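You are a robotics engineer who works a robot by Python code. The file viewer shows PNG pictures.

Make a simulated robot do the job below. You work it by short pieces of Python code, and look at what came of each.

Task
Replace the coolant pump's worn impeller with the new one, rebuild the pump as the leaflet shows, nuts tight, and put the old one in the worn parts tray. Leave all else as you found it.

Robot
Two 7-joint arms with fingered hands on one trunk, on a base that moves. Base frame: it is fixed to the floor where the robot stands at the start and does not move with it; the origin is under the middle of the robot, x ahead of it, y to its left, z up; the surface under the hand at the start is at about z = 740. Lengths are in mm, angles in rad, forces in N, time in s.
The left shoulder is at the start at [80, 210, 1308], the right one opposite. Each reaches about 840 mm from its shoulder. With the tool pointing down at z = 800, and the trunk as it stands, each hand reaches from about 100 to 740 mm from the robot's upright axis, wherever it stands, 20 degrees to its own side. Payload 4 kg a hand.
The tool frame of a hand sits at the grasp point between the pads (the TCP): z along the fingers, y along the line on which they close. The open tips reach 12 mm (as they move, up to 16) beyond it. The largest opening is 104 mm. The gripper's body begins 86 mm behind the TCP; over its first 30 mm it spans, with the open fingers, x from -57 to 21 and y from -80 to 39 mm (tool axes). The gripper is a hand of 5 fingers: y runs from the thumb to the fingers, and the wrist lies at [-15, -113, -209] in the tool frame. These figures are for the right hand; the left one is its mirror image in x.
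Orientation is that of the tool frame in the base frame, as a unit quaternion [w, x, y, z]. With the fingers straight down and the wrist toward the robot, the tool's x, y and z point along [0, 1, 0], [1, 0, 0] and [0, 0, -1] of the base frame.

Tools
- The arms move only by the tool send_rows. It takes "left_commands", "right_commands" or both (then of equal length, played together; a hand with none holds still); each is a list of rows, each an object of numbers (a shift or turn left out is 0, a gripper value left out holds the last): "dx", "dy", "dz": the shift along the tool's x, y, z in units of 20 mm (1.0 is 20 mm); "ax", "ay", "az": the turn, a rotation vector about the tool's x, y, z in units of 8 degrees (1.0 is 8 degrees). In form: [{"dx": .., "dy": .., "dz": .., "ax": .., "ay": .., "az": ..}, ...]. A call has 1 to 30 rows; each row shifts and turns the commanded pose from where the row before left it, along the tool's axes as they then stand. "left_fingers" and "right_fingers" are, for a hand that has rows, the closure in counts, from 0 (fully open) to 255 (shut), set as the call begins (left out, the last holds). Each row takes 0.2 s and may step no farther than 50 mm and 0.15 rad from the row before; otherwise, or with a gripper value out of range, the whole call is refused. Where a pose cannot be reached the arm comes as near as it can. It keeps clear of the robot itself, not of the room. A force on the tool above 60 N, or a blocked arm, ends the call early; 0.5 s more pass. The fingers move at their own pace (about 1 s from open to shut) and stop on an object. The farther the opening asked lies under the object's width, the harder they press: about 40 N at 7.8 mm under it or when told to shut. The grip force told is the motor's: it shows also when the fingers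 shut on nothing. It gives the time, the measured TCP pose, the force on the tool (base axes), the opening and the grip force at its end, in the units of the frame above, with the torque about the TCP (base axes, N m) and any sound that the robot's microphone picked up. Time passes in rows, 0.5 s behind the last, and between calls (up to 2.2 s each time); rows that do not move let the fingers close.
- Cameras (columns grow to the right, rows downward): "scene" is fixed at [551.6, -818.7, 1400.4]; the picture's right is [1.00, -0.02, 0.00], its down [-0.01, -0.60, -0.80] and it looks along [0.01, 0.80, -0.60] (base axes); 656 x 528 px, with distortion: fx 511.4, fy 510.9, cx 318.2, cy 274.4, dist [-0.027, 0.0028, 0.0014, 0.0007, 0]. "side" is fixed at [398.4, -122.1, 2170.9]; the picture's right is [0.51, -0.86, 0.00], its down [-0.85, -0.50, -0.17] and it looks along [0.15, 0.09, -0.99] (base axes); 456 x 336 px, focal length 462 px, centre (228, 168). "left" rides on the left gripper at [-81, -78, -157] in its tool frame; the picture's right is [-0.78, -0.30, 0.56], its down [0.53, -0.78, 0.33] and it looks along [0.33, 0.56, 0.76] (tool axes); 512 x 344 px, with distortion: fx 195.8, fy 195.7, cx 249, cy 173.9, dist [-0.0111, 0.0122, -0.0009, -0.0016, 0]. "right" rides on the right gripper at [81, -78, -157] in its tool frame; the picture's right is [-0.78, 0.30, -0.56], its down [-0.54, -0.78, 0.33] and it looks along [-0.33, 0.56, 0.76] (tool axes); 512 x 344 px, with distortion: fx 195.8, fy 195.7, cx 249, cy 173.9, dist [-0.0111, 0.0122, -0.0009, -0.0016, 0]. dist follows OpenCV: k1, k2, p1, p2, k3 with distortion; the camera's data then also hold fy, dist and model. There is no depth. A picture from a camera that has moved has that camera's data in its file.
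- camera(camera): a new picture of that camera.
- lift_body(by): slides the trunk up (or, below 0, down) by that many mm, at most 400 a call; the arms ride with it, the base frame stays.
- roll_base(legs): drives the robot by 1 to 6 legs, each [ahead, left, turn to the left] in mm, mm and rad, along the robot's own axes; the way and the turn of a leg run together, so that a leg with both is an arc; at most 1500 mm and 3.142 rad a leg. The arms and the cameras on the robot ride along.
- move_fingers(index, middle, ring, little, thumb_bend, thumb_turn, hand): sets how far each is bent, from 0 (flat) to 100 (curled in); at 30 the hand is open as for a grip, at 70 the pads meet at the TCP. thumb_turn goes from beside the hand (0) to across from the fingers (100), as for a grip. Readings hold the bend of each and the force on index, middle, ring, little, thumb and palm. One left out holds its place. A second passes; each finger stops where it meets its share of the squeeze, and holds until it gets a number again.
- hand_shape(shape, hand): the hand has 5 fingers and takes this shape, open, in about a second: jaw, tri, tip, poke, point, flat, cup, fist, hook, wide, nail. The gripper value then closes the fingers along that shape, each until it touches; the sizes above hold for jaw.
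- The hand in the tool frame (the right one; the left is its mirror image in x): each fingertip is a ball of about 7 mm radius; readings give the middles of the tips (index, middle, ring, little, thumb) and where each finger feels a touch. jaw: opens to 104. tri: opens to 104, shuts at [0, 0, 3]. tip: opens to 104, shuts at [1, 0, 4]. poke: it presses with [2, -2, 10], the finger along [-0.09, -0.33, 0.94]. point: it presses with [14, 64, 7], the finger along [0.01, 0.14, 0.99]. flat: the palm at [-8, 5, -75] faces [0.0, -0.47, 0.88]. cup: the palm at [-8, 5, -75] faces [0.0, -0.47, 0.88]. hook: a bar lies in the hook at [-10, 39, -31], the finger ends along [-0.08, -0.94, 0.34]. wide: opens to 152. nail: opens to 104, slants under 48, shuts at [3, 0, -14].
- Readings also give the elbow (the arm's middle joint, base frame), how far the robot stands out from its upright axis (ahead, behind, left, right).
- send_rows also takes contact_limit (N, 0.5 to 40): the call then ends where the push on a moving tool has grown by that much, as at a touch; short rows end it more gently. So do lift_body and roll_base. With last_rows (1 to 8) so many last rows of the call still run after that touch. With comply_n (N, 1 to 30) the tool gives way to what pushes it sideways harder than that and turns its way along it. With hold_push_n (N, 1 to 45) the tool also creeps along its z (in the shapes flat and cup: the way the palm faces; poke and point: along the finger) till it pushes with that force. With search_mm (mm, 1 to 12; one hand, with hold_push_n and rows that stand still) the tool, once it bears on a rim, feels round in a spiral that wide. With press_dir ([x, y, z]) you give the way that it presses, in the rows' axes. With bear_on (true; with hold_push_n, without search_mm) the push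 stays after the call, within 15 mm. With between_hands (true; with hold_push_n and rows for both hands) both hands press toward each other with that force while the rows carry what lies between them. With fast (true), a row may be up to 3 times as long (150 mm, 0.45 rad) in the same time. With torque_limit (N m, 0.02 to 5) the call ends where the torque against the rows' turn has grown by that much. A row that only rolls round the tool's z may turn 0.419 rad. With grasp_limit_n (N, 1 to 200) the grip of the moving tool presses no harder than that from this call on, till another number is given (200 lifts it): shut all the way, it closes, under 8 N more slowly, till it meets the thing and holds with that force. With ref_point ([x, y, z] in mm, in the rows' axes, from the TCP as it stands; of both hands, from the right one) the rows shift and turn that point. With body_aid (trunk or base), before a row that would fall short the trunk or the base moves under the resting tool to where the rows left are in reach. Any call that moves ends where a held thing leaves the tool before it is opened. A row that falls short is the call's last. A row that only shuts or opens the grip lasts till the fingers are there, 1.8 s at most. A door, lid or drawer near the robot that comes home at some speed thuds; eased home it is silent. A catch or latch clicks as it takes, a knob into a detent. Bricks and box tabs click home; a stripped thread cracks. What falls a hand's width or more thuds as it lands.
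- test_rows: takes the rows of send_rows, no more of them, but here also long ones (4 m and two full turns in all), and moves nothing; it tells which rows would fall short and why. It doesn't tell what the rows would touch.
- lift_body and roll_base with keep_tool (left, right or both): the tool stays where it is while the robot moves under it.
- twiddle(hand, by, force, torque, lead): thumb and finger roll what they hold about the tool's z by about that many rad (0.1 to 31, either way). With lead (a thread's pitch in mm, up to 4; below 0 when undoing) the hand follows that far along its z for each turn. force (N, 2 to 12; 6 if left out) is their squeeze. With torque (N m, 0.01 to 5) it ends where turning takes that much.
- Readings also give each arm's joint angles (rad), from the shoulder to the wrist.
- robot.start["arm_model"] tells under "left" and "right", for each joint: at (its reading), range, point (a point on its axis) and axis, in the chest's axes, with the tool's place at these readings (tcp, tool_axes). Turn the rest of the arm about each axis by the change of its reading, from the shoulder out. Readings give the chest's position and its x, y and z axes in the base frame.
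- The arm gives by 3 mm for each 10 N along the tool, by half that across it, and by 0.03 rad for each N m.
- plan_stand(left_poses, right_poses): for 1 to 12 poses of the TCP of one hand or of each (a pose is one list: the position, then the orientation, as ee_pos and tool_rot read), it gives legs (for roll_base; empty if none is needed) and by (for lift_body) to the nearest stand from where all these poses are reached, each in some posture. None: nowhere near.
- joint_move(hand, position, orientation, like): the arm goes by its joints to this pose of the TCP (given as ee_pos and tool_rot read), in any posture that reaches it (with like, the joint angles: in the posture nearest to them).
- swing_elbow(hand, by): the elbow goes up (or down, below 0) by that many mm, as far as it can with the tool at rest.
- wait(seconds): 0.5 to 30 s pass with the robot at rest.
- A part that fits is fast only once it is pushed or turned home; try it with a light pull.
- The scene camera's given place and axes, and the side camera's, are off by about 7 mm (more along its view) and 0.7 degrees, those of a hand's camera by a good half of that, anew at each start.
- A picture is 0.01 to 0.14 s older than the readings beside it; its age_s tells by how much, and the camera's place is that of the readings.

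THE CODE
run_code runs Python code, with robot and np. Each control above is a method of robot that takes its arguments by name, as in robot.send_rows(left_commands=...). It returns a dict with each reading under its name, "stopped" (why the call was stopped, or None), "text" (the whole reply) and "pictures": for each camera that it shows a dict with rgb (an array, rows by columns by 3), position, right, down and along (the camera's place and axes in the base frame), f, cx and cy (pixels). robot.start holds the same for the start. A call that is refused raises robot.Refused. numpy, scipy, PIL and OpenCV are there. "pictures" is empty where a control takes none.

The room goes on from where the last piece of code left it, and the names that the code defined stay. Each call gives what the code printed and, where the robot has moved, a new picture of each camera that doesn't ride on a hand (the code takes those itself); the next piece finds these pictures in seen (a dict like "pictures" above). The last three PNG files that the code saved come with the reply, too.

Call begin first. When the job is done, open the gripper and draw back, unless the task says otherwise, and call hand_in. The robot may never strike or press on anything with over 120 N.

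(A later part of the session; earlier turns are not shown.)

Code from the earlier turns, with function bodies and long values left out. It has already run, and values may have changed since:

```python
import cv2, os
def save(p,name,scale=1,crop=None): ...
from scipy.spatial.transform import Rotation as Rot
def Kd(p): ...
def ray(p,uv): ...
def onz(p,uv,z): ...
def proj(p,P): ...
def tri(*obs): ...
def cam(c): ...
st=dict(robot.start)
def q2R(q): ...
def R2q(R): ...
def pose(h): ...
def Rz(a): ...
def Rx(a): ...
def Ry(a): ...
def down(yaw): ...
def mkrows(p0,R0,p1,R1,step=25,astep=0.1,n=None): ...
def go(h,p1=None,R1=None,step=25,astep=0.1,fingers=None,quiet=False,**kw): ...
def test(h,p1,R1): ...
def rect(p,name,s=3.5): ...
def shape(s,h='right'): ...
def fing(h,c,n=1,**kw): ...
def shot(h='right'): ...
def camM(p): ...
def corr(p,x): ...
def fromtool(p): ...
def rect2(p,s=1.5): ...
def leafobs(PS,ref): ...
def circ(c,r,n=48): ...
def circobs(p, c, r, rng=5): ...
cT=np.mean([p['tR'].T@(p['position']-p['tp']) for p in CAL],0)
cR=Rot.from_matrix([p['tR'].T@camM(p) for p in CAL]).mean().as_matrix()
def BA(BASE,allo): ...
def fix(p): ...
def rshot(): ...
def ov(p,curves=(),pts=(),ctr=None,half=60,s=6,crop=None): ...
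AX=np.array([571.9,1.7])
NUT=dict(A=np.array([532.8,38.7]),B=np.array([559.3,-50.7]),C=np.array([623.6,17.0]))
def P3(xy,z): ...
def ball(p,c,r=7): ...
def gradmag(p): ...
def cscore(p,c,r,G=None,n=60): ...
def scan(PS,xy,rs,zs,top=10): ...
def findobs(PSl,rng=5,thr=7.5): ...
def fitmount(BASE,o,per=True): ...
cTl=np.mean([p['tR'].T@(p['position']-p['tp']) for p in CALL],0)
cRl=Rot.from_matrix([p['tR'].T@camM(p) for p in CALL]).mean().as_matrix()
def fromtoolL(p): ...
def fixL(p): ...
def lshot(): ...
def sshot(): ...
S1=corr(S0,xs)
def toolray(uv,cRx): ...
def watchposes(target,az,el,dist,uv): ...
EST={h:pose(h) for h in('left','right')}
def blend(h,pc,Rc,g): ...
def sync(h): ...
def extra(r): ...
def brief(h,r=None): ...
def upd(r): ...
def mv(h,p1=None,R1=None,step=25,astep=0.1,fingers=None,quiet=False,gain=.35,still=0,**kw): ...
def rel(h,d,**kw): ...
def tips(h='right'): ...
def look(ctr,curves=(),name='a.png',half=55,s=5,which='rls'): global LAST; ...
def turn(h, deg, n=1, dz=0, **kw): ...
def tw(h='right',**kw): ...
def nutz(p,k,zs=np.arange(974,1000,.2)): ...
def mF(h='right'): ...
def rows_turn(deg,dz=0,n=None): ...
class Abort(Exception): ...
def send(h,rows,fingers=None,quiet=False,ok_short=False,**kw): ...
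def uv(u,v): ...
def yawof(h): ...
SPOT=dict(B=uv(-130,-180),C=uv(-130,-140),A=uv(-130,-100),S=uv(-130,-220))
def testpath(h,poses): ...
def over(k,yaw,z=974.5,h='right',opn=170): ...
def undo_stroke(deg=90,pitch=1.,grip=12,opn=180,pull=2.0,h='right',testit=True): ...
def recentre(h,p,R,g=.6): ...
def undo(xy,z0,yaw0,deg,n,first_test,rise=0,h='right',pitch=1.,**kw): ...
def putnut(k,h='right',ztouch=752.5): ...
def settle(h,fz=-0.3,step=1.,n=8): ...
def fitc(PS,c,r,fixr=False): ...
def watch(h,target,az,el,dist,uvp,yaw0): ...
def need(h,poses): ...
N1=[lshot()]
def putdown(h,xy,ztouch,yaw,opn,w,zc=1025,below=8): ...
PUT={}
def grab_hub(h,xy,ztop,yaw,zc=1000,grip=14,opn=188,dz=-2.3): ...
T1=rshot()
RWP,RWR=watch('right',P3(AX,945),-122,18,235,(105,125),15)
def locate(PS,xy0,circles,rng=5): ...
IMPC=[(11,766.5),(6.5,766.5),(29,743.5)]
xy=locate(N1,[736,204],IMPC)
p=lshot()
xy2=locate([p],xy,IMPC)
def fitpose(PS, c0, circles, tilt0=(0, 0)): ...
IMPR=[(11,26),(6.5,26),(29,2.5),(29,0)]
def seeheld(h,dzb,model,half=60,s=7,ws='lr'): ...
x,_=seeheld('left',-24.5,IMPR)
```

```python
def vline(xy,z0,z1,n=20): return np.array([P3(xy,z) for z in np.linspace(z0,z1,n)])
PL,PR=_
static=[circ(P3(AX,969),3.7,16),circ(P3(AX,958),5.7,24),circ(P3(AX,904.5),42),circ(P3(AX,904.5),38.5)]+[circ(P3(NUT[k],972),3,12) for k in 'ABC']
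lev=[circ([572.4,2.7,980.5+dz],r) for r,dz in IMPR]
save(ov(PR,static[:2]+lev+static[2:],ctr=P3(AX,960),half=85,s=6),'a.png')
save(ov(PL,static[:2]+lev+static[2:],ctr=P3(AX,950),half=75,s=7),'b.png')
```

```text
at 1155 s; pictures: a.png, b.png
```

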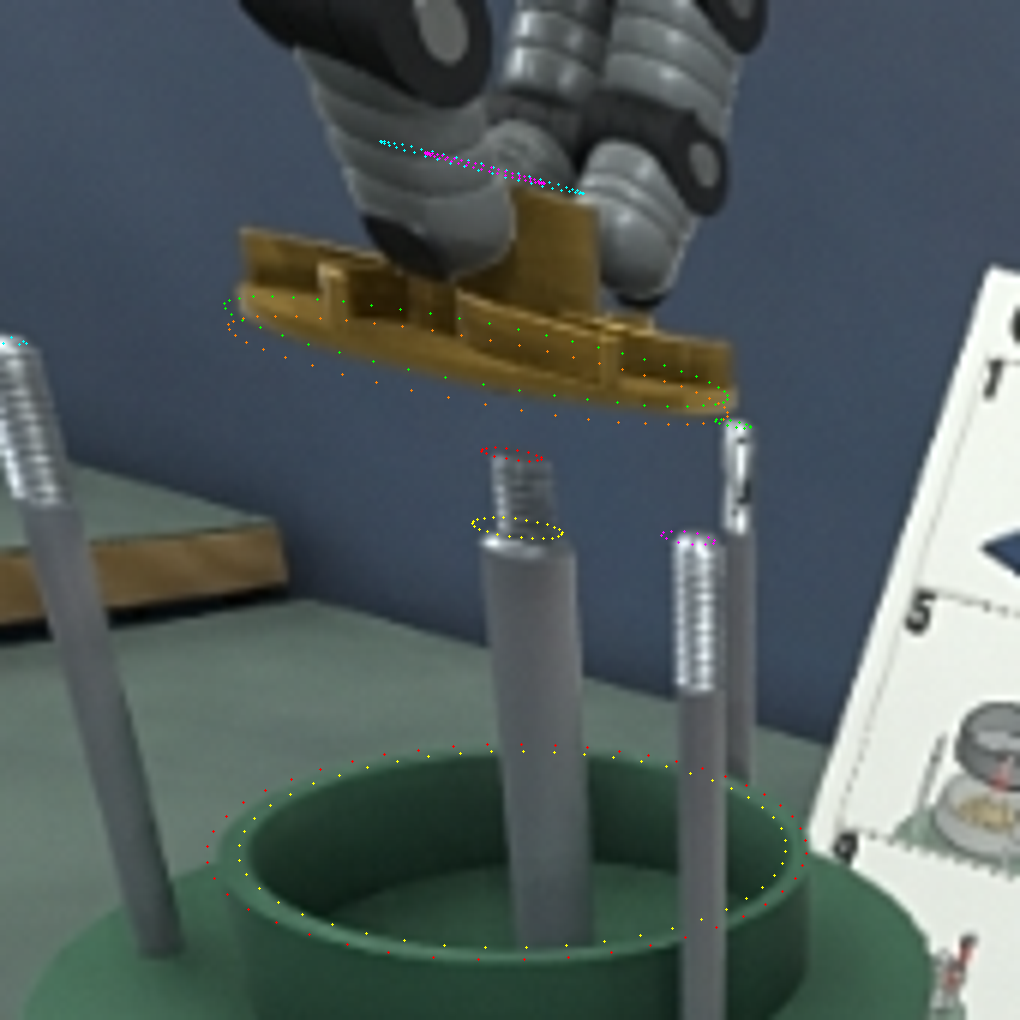

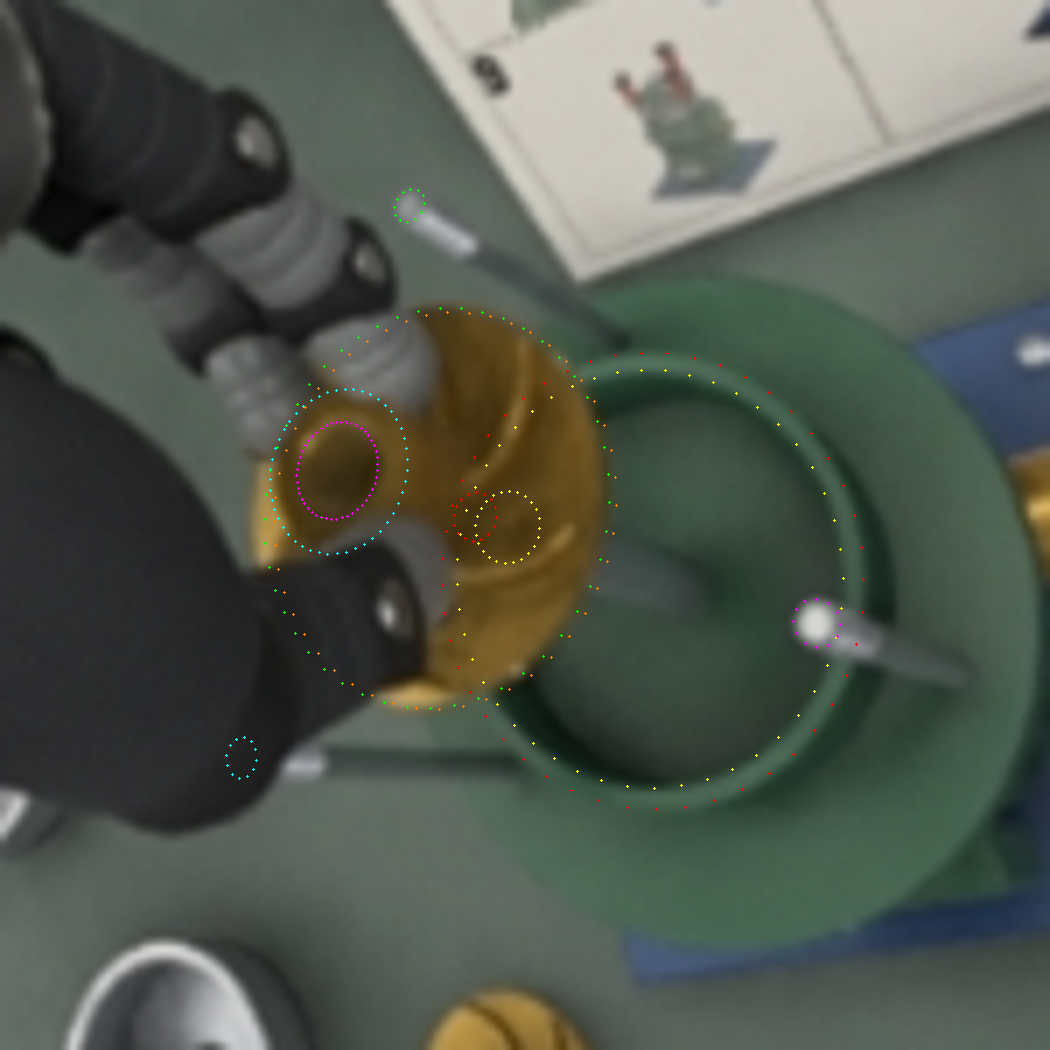

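```python
TGT=pose('left')[0][:2]*.5+EST['left'][0][:2]*.5+[-.5,-1.0];print(TGT)
mv('left',P3(TGT,999),gain=0)
r=mv('left',P3(TGT,965),step=1.5,contact_limit=2.5);tips('left')
look(P3(AX,960),half=70,s=6,which='lr')
```

```text
[572.48   0.97]
[1155.3] l p=[572.3   0.7 998.4] yaw=28.0 tilt=[0.001, -0.003] F=[0.6, -0.3, -1.8] T=[0.01, 0.0, 0.01] w=14.8 g=14.3 ff=(5.8, 7.4, 11.7)
[1160.3] l p=[572.7   0.1 964.1] yaw=28.0 tilt=[0.001, -0.003] F=[-0.7, 0.6, -0.2] T=[0.01, 0.02, 0.01] w=14.1 g=14.3 ff=(6.1, 5.8, 11.4)
   tips [-8.5 11.5  3.7] [  0.2 -14.7   2. ] touch [[-6.2, 8.0, 3.5], [6.3, 10.6, 4.5], None, None, [0.1, -8.7, 2.0]] meanF None
at 1160 s; pictures: scene, side, a.png
```

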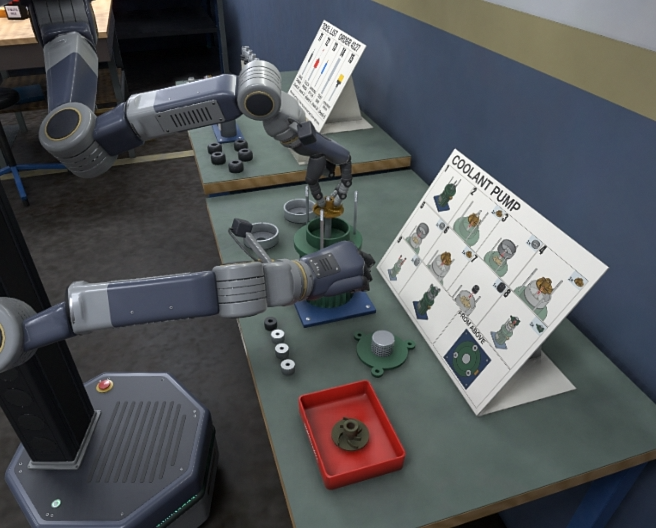

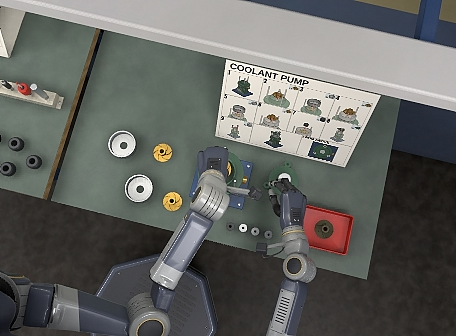

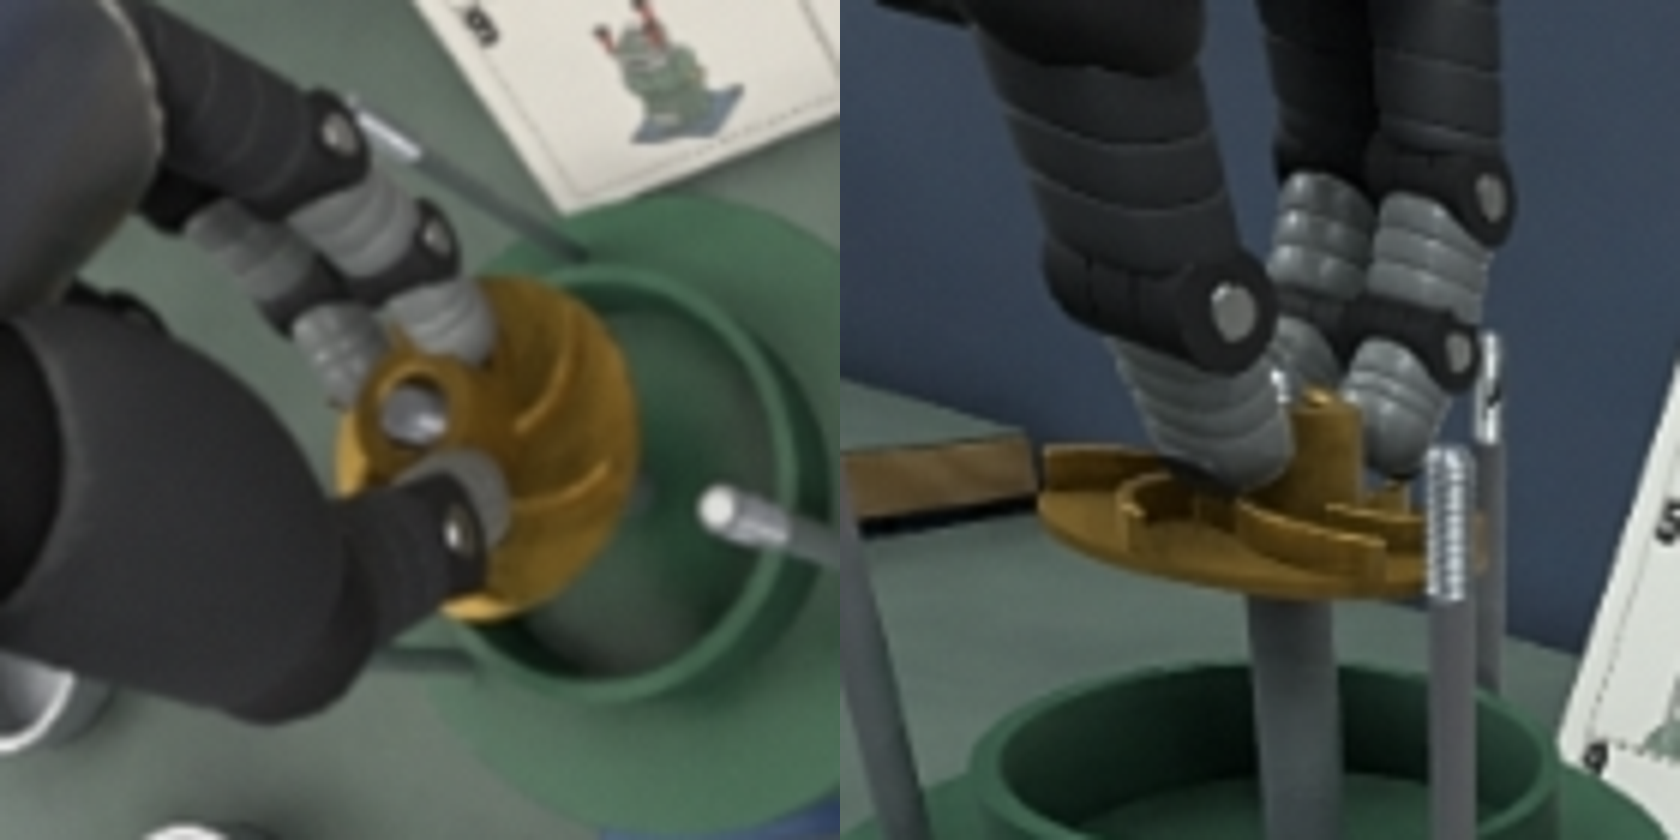

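```python
TGT=TGT+[-.3,.5]
r=mv('left',P3(TGT,925),step=2.5,contact_limit=3);tips('left')
if not r['stopped']:
    r=mv('left',P3(TGT,899),step=1.2,contact_limit=3.5);tips('left')
send('left',[{}]*3);print(mF('left'))
look(P3(AX,925),[circ(P3(AX,906.5),11,24)],half=70,s=6,which='lr')
```

```text
[1163.3] l p=[571.8   1.3 936.9] yaw=28.0 tilt=[0.001, -0.003] F=[0.5, -1.4, -1.6] T=[0.0, -0.03, 0.01] w=13.6 g=14.1 ff=(9.0, 7.4, 12.2) STOP=stopped in row 13 (left hand): the force on the tool changed by as much as was asked; the 
   tips [-8.8 10.6  3.1] [ -1.  -14.8   1.9] touch [[-6.4, 7.8, 4.7], [5.8, 10.2, 3.7], None, None, [0.4, -9.9, 1.9]] meanF None
[1164.0] l p=[571.8   1.3 937. ] yaw=28.0 tilt=[0.002, -0.001] F=[0.3, -1.6, -2.2] T=[-0.04, -0.02, 0.02] w=13.6 g=13.6 ff=(8.8, 7.5, 12.2)
[ 0.28 -1.39 -1.6 ]
at 1164 s; pictures: scene, side, a.png
```

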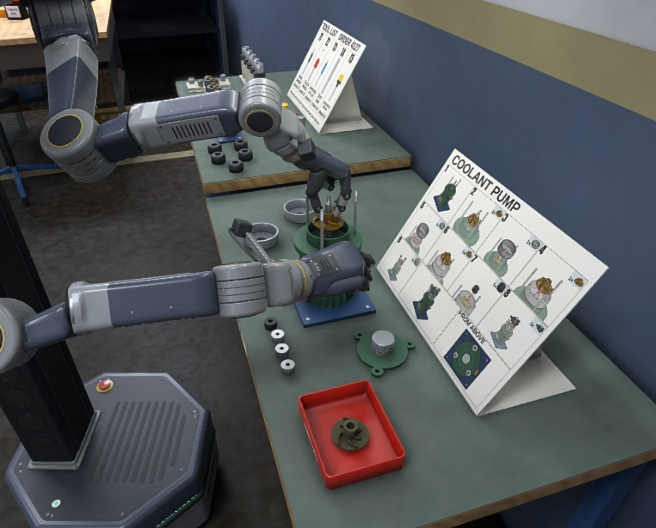

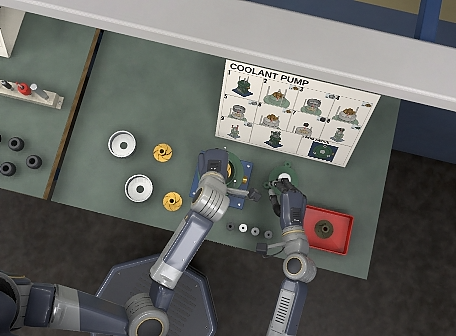

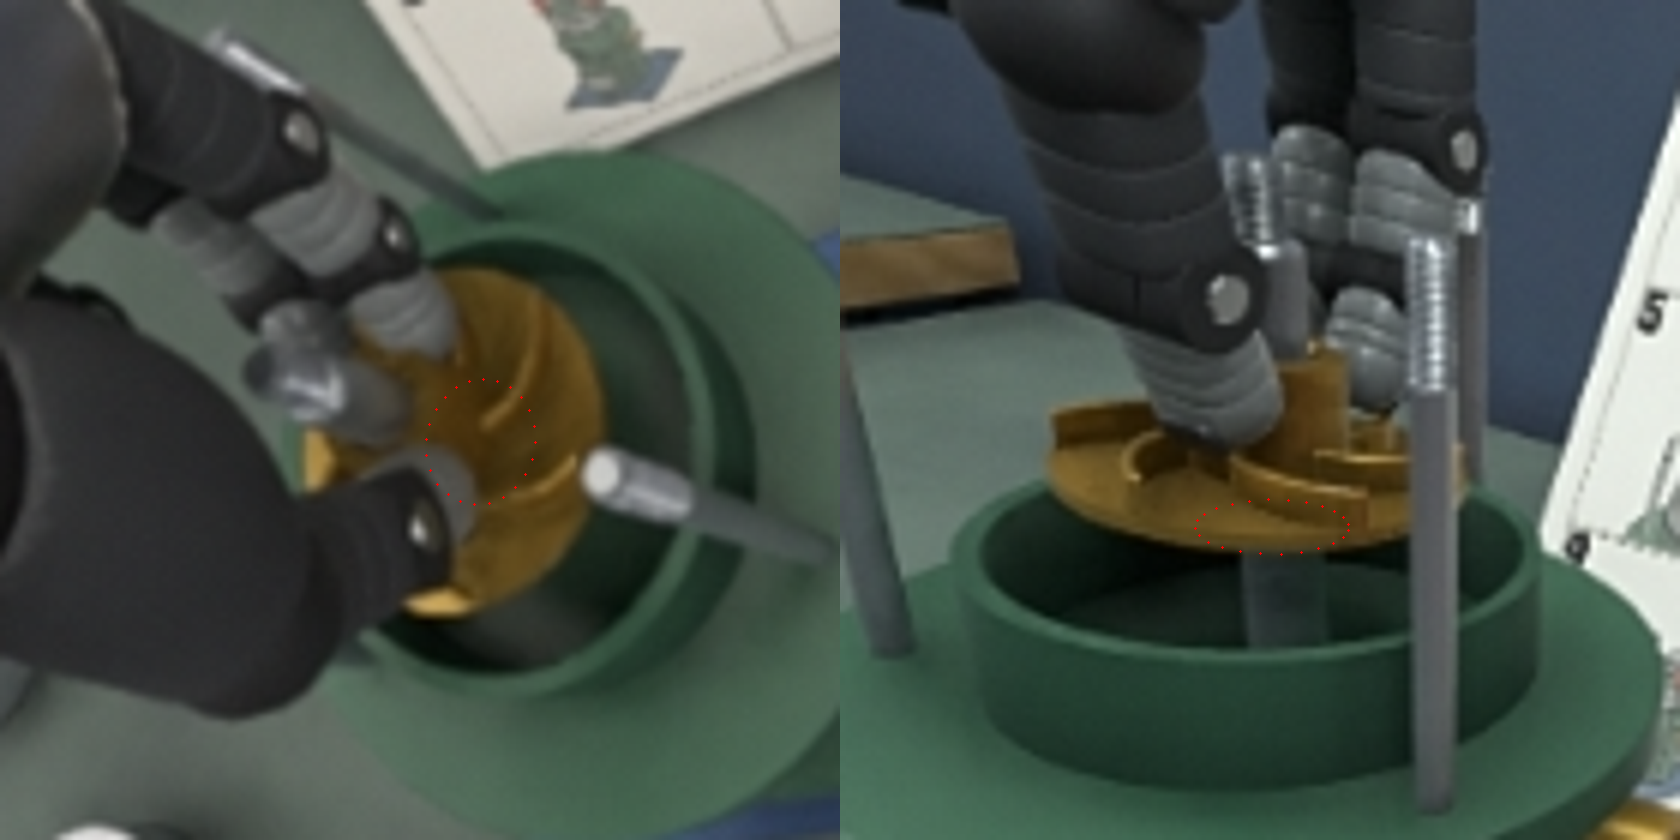

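```python
def slide(h,zgoal,zstop,lim=3.5,step=1.5,n=8,w=1.2):
    # go down, easing side loads, till a touch below zstop
    for i in range(n):
        f=mF(h);p=EST[h][0].copy();p[:2]+=np.clip(f[:2]*.45,-1.2,1.2)*(np.abs(f[:2])>.6)
        mv(h,p,gain=0,quiet=True)
        r=mv(h,P3(p,zgoal),step=step,contact_limit=lim,quiet=True)
        send(h,[{}]*3,quiet=True);brief(h);print('    F',mF(h),r['stopped'] is not None,st.get(h+'_touch'))
        if not r['stopped'] or EST[h][0][2]<zstop: return r['stopped'] is not None
        if mF(h)[2]>2.5: raise Abort('blocked high')
    raise Abort('many stops')
print(slide('left',899,908))
look(P3(AX,925),[circ(P3(AX,906.5),11,24)],half=70,s=6,which='lr')
```

```text
[1170.6] l p=[572.4   1.4 905.5] yaw=28.0 tilt=[0.002, -0.001] F=[-0.2, -0.6, -0.6] T=[-0.01, 0.01, 0.03] w=13.7 g=13.8 ff=(9.2, 8.2, 12.3)
    F [ 0.06 -1.35 -0.36] True [[-5.0, 7.9, 2.8], [5.9, 9.7, 3.9], None, None, [1.1, -10.5, 1.5]]
True
at 1171 s; pictures: scene, side, a.png
```

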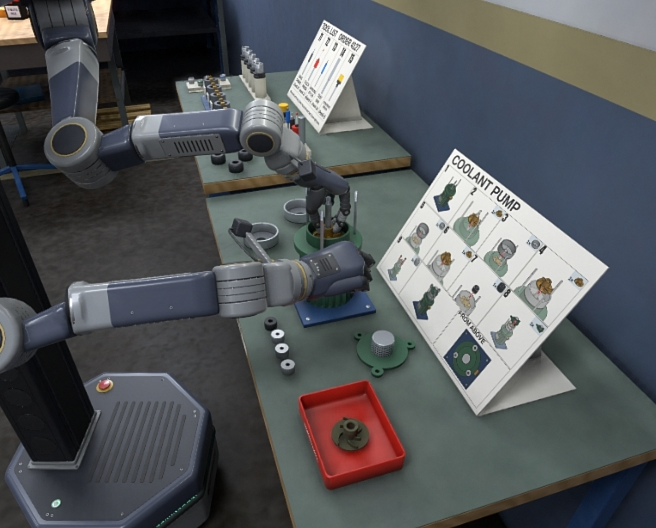

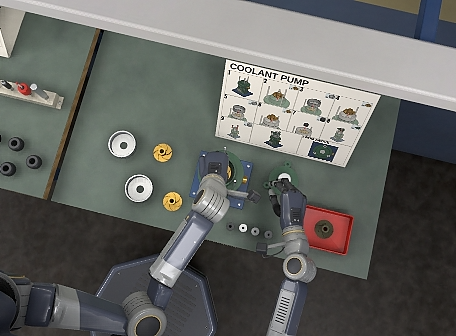

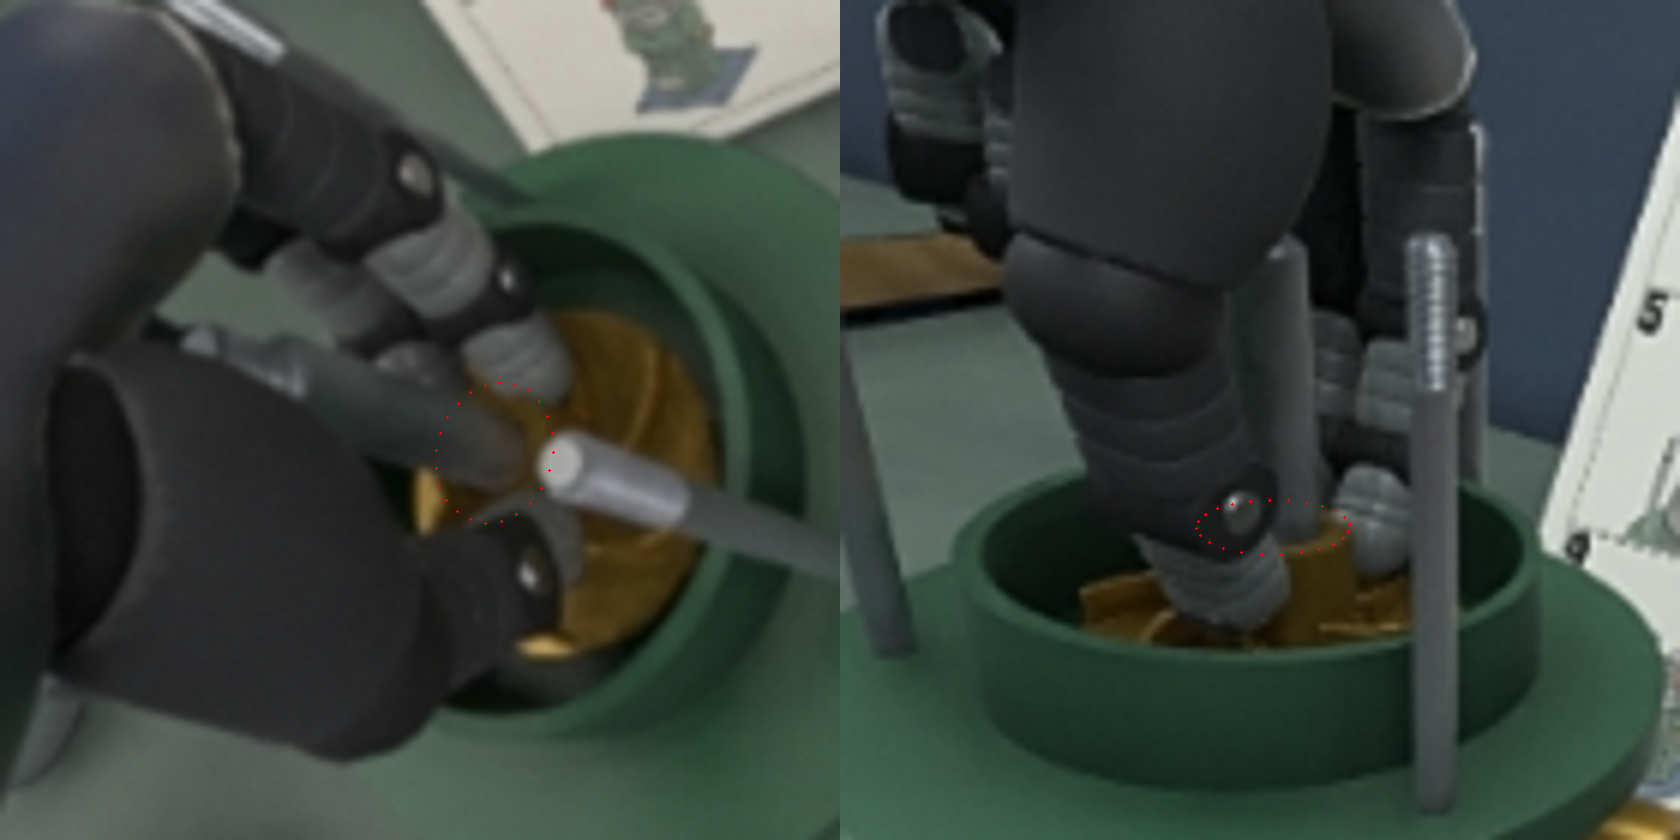

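```python
def press(h,fz=3,n=5,step=.8):
    for i in range(n):
        rel(h,[0,0,-step],still=3,quiet=True,gain=0);print('  z',st[h+'_ee_pos'][2],mF(h))
        if mF(h)[2]>fz:
            rel(h,[0,0,step],quiet=True,gain=0);return True
    return False
print(press('left'))
send('left',[{}]*4,fingers=194);tips('left')
r=mv('left',P3(EST['left'][0],990),step=3.5,contact_limit=3)
if r['stopped']: raise Abort('x')
mv('left',[620,60,1000],down(0),still=2)
look(P3(AX,905),[circ(P3(AX,906.5),11,24),circ(P3(AX,904.5),42)],half=55,s=7,which='lr');V7=[LAST['l'],LAST['r']]
scan(V7,AX,np.arange(9,13,.5),np.arange(900,916,.5),3)
```

```text
z 905.3 [-0.56 -1.98  1.06]
  z 905.3 [-0.29 -2.58  1.58]
  z 905.1 [-1.07 -1.52  3.11]
True
[1176.2] l p=[572.4   1.4 905.7] yaw=28.0 tilt=[0.002, -0.001] F=[-0.2, 0.0, 0.1] T=[-0.01, -0.02, -0.01] w=25.4 g=0.1 ff=(0.0, 0.1, 0.0)
   tips [-9.5 19.5  3.6] [  0.  -19.8   3.9] touch None meanF None
[1181.6] l p=[572.8   1.2 987.5] yaw=28.0 tilt=[0.003, 0.001] F=[-0.2, -0.6, 0.1] T=[0.01, 0.0, 0.03] w=25.4 g=0.0 ff=(0.0, 0.0, 0.1)
[1183.3] l p=[ 619.1   59.7 1000. ] yaw=0.2 tilt=[-0.001, 0.001] F=[0.5, -0.5, -0.3] T=[-0.01, -0.03, -0.03] w=25.4 g=0.0 ff=(0.0, 0.0, 0.0)
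r 11.0 z 906.0 5.03
r 10.5 z 900.0 3.72
r 11.0 z 912.0 3.59
at 1183 s; pictures: scene, side, a.png
```

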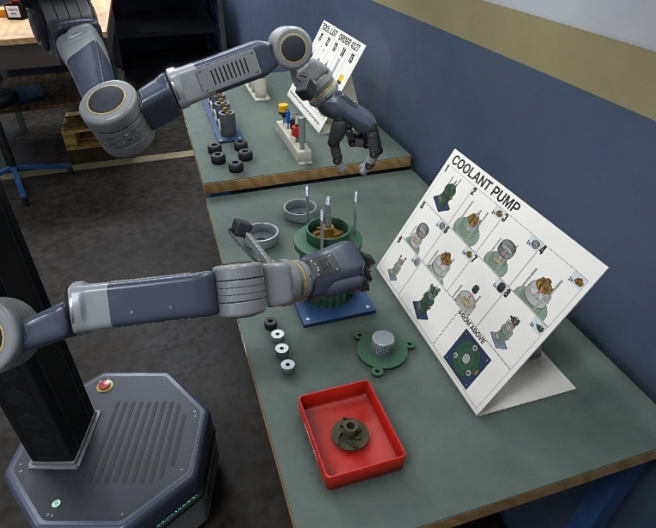

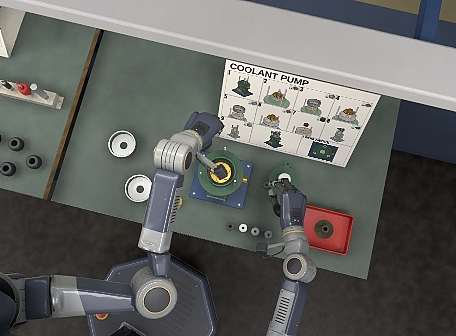

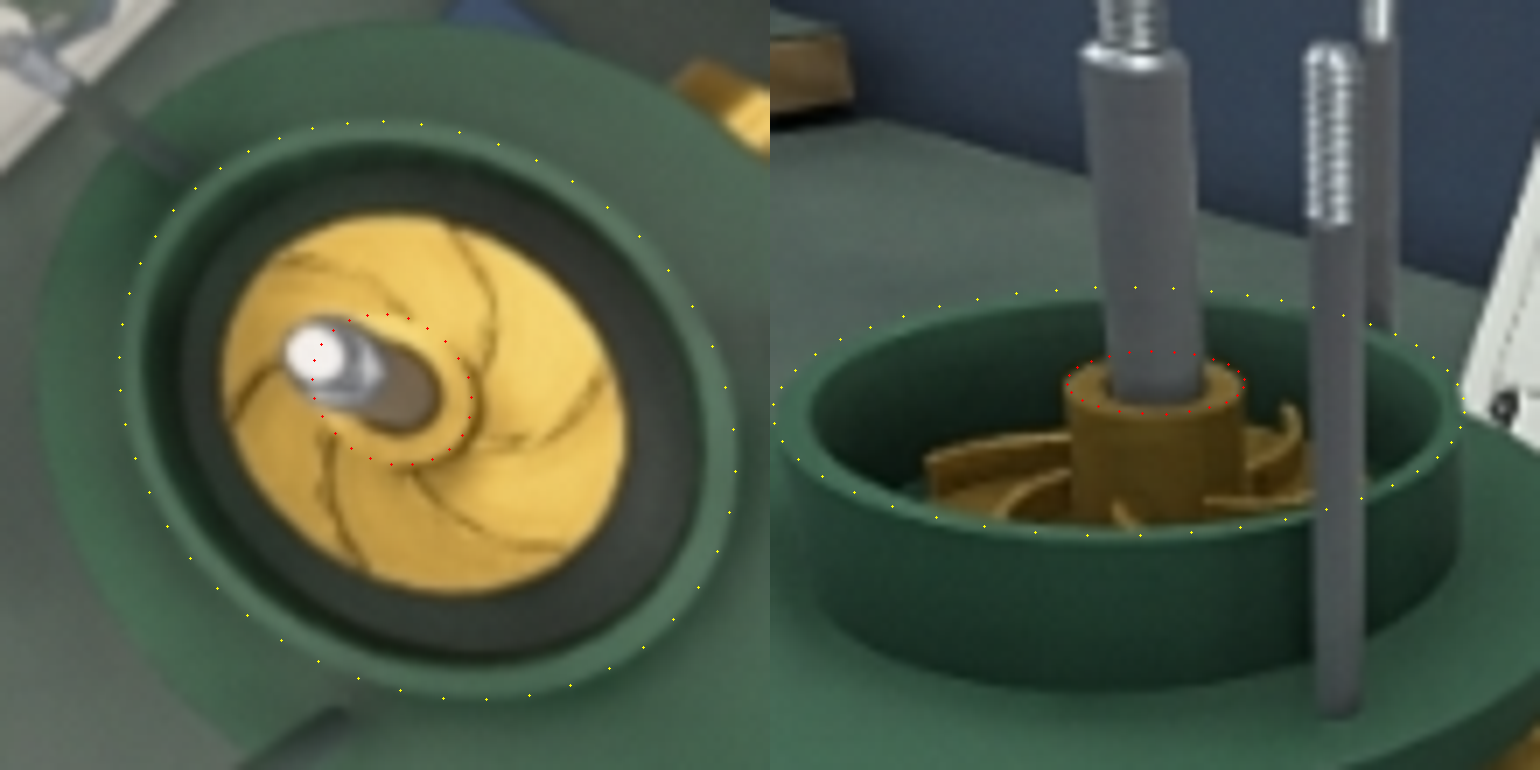

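```python
def grab_ring(key,yaw=-17.5,dz=-4.5):
    h='left';xy=SPOT[key]
    mv(h,P3(xy,1000),down(yaw),fingers=0,quiet=True);mv(h,P3(xy,830),quiet=True,still=2)
    p=lshot();print(fitc([p],P3(xy,769),42,True))
    xy=locate([p],xy,[(42,769),(38.5,769)]);print(key,xy,xy-SPOT[key])
    recentre(h,P3(xy,795),down(yaw))
    r=mv(h,P3(xy,769+dz),step=3,contact_limit=2.5)
    if r['stopped']: raise Abort('touch')
    send(h,[{}]*9,fingers=255,grasp_limit_n=16);tips(h);print('  mid',st[h+'_fingertips'][1],mF(h))
    save(ov(lshot(),[circ(P3(xy,769),42)],ctr=P3(xy,769),half=90,s=5),'b.png')
    return xy
xyR1=grab_ring('R1')
```

```text
(array([509.47, 323.73, 769.87,  39.47]), np.float64(6.31))
R1 [509.44 323.88] [ 2.5  -2.75]
[1192.7] l p=[511.5 321.4 765. ] yaw=-17.2 tilt=[-0.001, -0.006] F=[0.5, 0.1, -0.2] T=[0.01, -0.02, 0.01] w=97.7 g=0.0 ff=(0.0, 0.0, 0.0)
[1196.1] l p=[511.7 321.4 765.1] yaw=-17.2 tilt=[0.002, -0.006] F=[0.8, 0.2, 0.6] T=[-0.01, -0.07, -0.02] w=82.6 g=15.9 ff=(7.5, 6.8, 13.7)
   tips [-9.9 42.8  4.1] [ -0.6 -50.2   4.3] touch [[-8.9, 37.4, 4.1], [6.9, 38.7, 4.0], None, None, [-2.1, -44.2, -4.6]] meanF None
  mid [8.6, 43.3, 3.8] [ 0.47 -0.05  0.27]
at 1196 s; pictures: scene, side, b.png
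```

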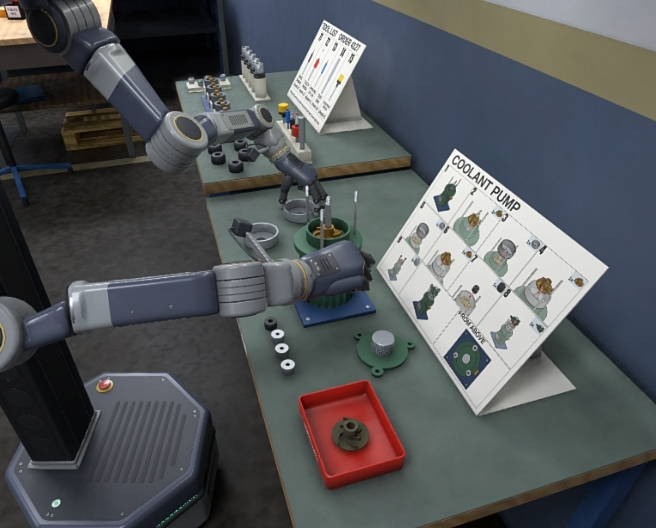

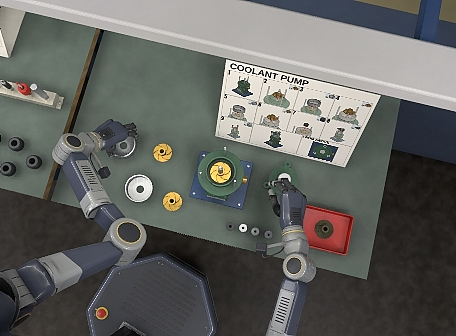

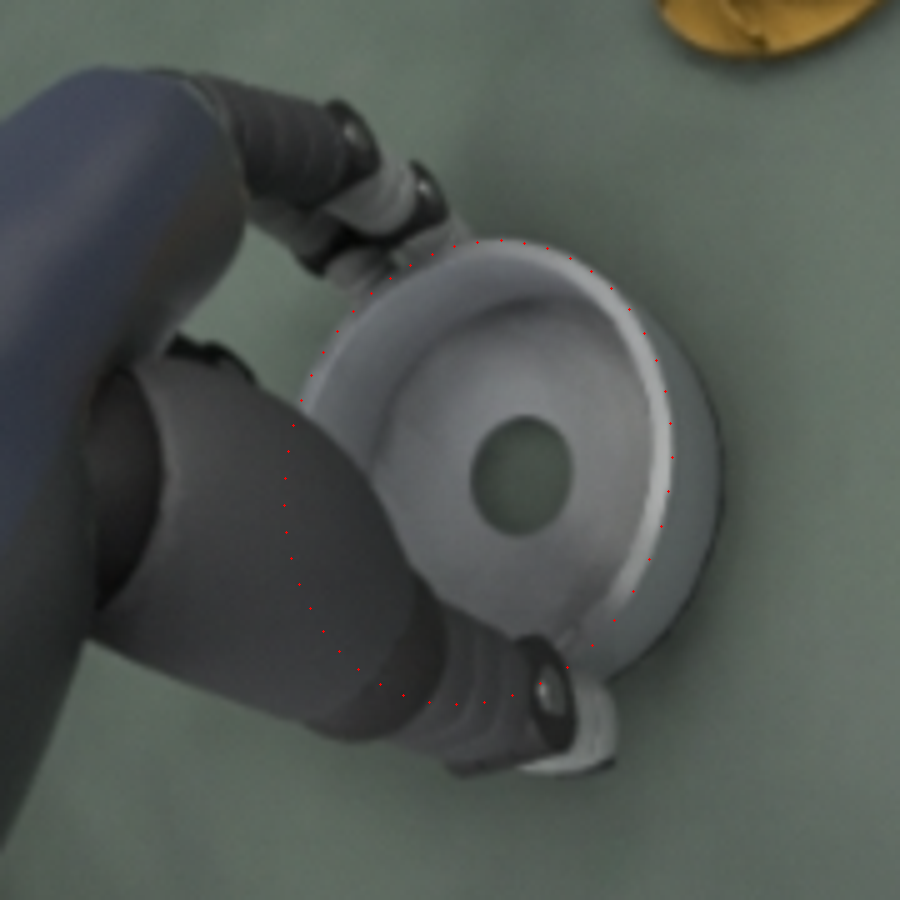

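```python
def meas(h):
    p=cam(h);ct,cr=(cT,cR) if h=='right' else (cTl,cRl)
    pm,Rm=pose(h);Rc=camM(p)@cr.T
    R=Rot.from_matrix([Rm,Rc]).mean().as_matrix()
    return (pm+np.array(p['position'])-R@ct)/2,R
def fine(h,p,R,n=3,tol=.9):
    p=np.array(p,float)
    for i in range(n):
        pm,Rm=meas(h)
        if np.linalg.norm(pm-p)<tol and Rot.from_matrix(Rm.T@R).magnitude()<.008: break
        EST[h]=(pm,Rm);mv(h,p,R,quiet=True,gain=0,still=1,step=6)
    EST[h]=(p,R);print('  fine err',meas(h)[0]-p)
send('left',[{}]*4,fingers=0)
fine('left',P3(xyR1+[-.5,.2],765),down(-17.5))
send('left',[{}]*9,fingers=255,grasp_limit_n=16);tips('left');print('  mid',st['left_fingertips'][1],mF('left'))
```

```text
[1198.5] l p=[511.5 321.4 765. ] yaw=-17.2 tilt=[-0.002, -0.007] F=[0.6, -0.3, 0.5] T=[-0.03, -0.02, 0.04] w=103.3 g=0.1 ff=(0.0, 0.0, 0.0)
  fine err [-0.41 -0.15  0.63]
[1202.3] l p=[508.5 324.4 764.6] yaw=-17.7 tilt=[-0.004, 0.005] F=[0.7, -0.1, -0.5] T=[0.03, 0.03, 0.04] w=77.3 g=16.1 ff=(8.7, 6.4, 14.6)
   tips [-9.3 45.   3.5] [  0.9 -47.2   3.2] touch [[-9.3, 40.9, 5.0], [6.7, 39.9, 4.3], None, None, [0.4, -42.7, 3.0]] meanF None
  mid [9.4, 44.6, 4.4] [ 0.53  0.02 -0.06]
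at 1202 s; pictures: scene, side
```

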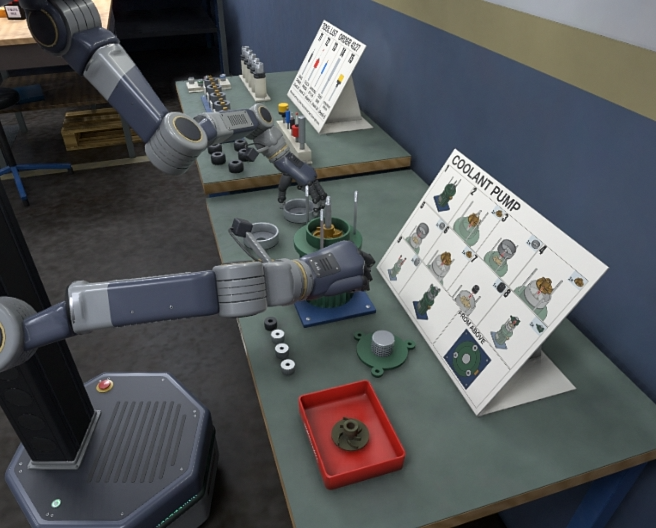

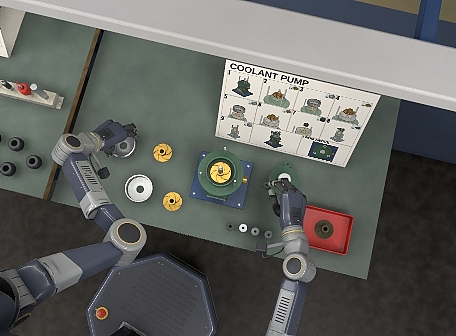

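```python
rel('left',[0,0,10],step=2.5,still=2);print(mF('left'))
mv('left',P3(EST['left'][0],1012),step=15,quiet=True)
mv('left',P3(AX+[1,-.3],1008),down(-17.5),step=15,still=2)
fine('left',P3(AX+[1,-.3],1005),down(-17.5))
RINGR=[(42,26),(38.5,26),(42,0),(12,2)]
x,PSs=seeheld('left',-21.5,RINGR,half=85,s=5)
```

```text
[1203.6] l p=[508.9 324.6 775.8] yaw=-17.8 tilt=[-0.002, 0.003] F=[0.1, 0.6, -3.4] T=[-0.01, -0.01, 0.02] w=77.2 g=15.6 ff=(8.7, 6.3, 15.1)
[ 0.13  0.33 -3.26]
[1212.9] l p=[ 571.5    0.5 1006.1] yaw=-17.6 tilt=[-0.002, 0.003] F=[0.4, 0.3, -4.0] T=[0.0, -0.02, -0.01] w=75.3 g=16.5 ff=(8.5, 6.4, 15.0)
  fine err [-0.09  0.41  0.08]
  fit 4.01 [571.89   0.83 983.93  -1.61   0.38]
  fit 4.01 [571.91   0.8  983.96  -1.57   0.33]
  fit 4.01 [571.83   0.8  983.99  -1.55   0.43]
at 1214 s; pictures: scene, side, a.png
```

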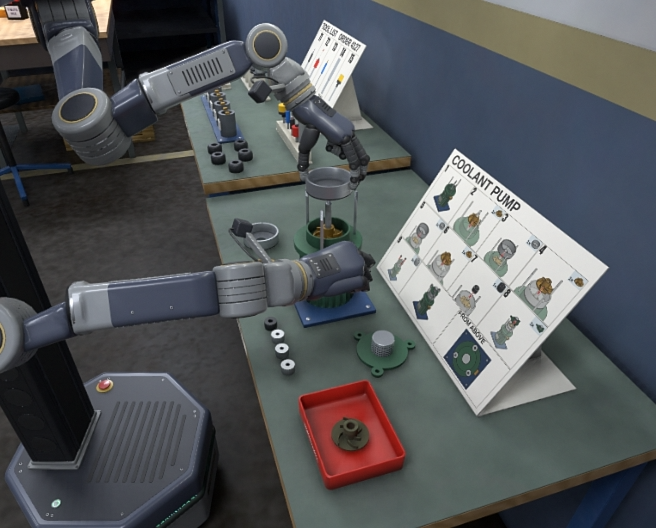

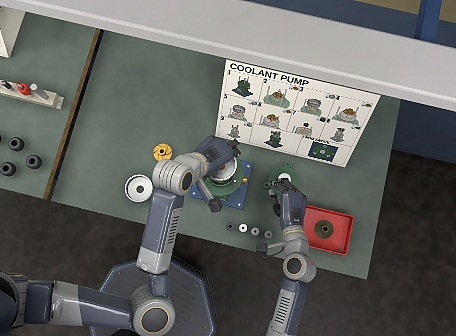

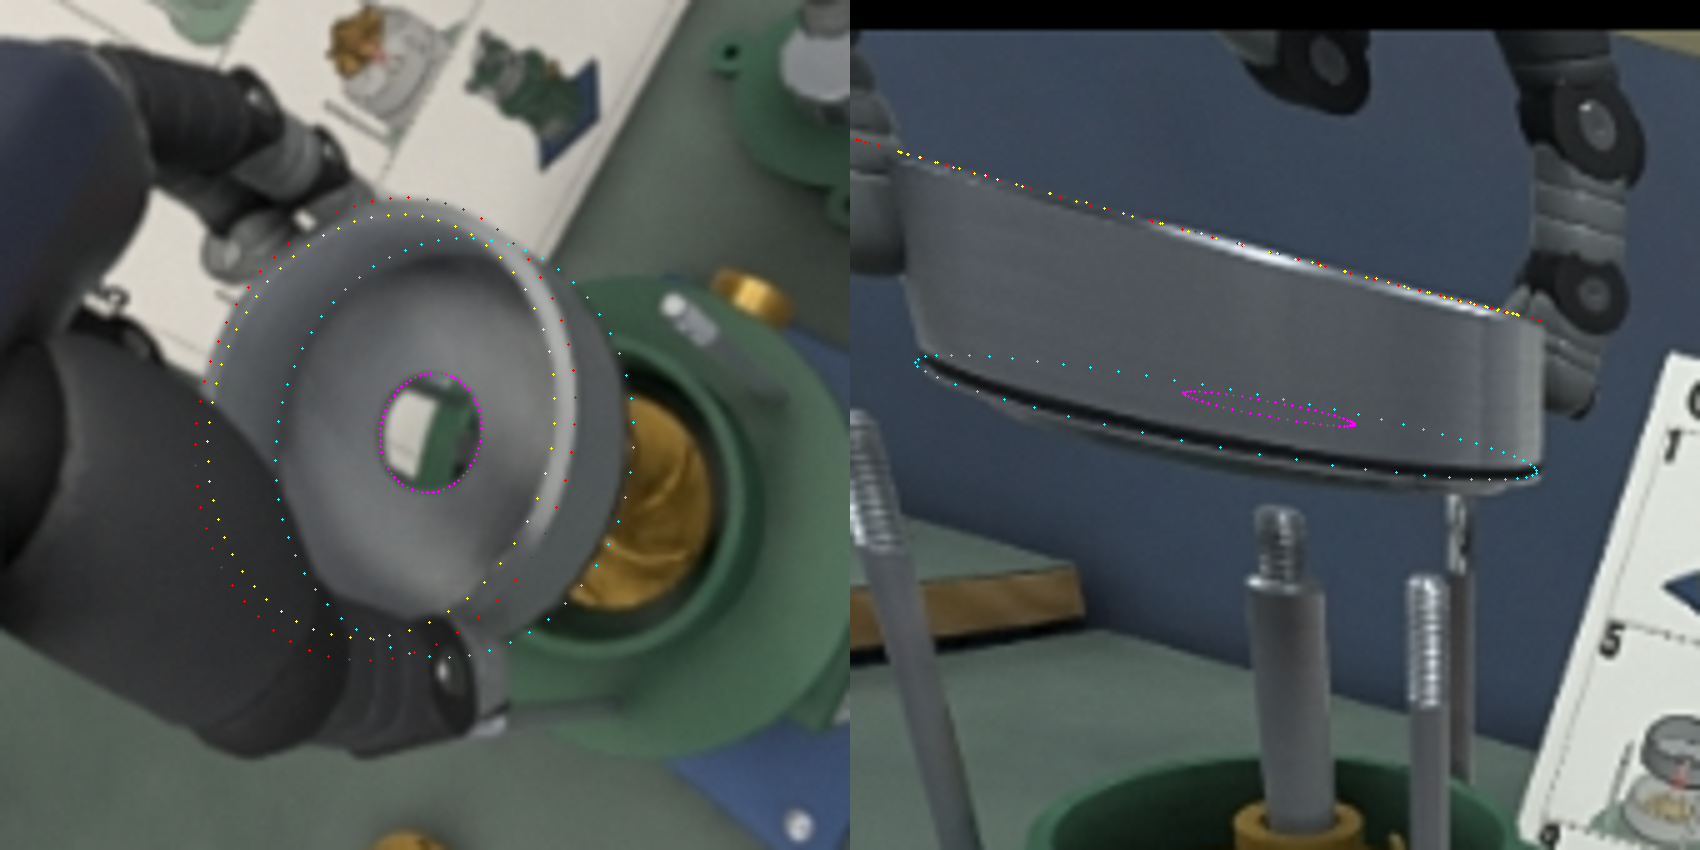

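```python
TGT=AX+[1,.6]
r=mv('left',P3(TGT,940),step=3,contact_limit=3)
if r['stopped']: raise Abort('x')
fine('left',P3(TGT,937),down(-17.5))
x,PSs=seeheld('left',-21.5,RINGR,half=85,s=5)
TGT=TGT+np.clip(AX-x[:2],-1.5,1.5)*.6;print(TGT)
mv('left',P3(TGT,935),gain=0)
r=mv('left',P3(TGT,920),step=1,contact_limit=4)
send('left',[{}]*3);print(mF('left'))
look(P3(AX,915),[circ(P3(AX,930.3),42)],half=80,s=5,which='lr',name='b.png')
```

```text
[1218.2] l p=[574.8   2.1 939.2] yaw=-17.4 tilt=[0.002, 0.001] F=[-0.6, -0.2, -3.5] T=[0.01, -0.03, -0.01] w=75.3 g=15.9 ff=(8.5, 6.5, 14.9)
  fine err [-0.21 -0.79 -0.22]
  fit 3.99 [573.32   2.   914.83   1.13  -1.17]
  fit 3.99 [573.32   2.   914.84   1.09  -1.21]
  fit 3.99 [573.14   1.95 914.83   0.99  -1.04]
[572.05   2.12]
[1219.5] l p=[571.8   3.6 935. ] yaw=-17.4 tilt=[0.002, 0.001] F=[-0.4, 1.0, -2.4] T=[0.0, -0.02, 0.02] w=78.3 g=16.2 ff=(8.3, 7.5, 15.1)
[1222.5] l p=[572.1   2.6 925.1] yaw=-17.4 tilt=[0.001, -0.002] F=[0.2, -0.2, -2.8] T=[0.05, 0.0, 0.0] w=77.0 g=16.2 ff=(8.9, 6.9, 15.6) STOP=stopped in row 12 (left hand): the force on the tool changed by as much as was asked; the 
[1223.2] l p=[572.    2.4 925.1] yaw=-17.4 tilt=[0.001, -0.002] F=[-0.7, 0.1, -2.4] T=[0.02, 0.02, -0.02] w=76.9 g=15.7 ff=(8.5, 7.0, 15.6)
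[-0.01  0.3  -3.2 ]
at 1223 s; pictures: scene, side, a.png, b.png
```

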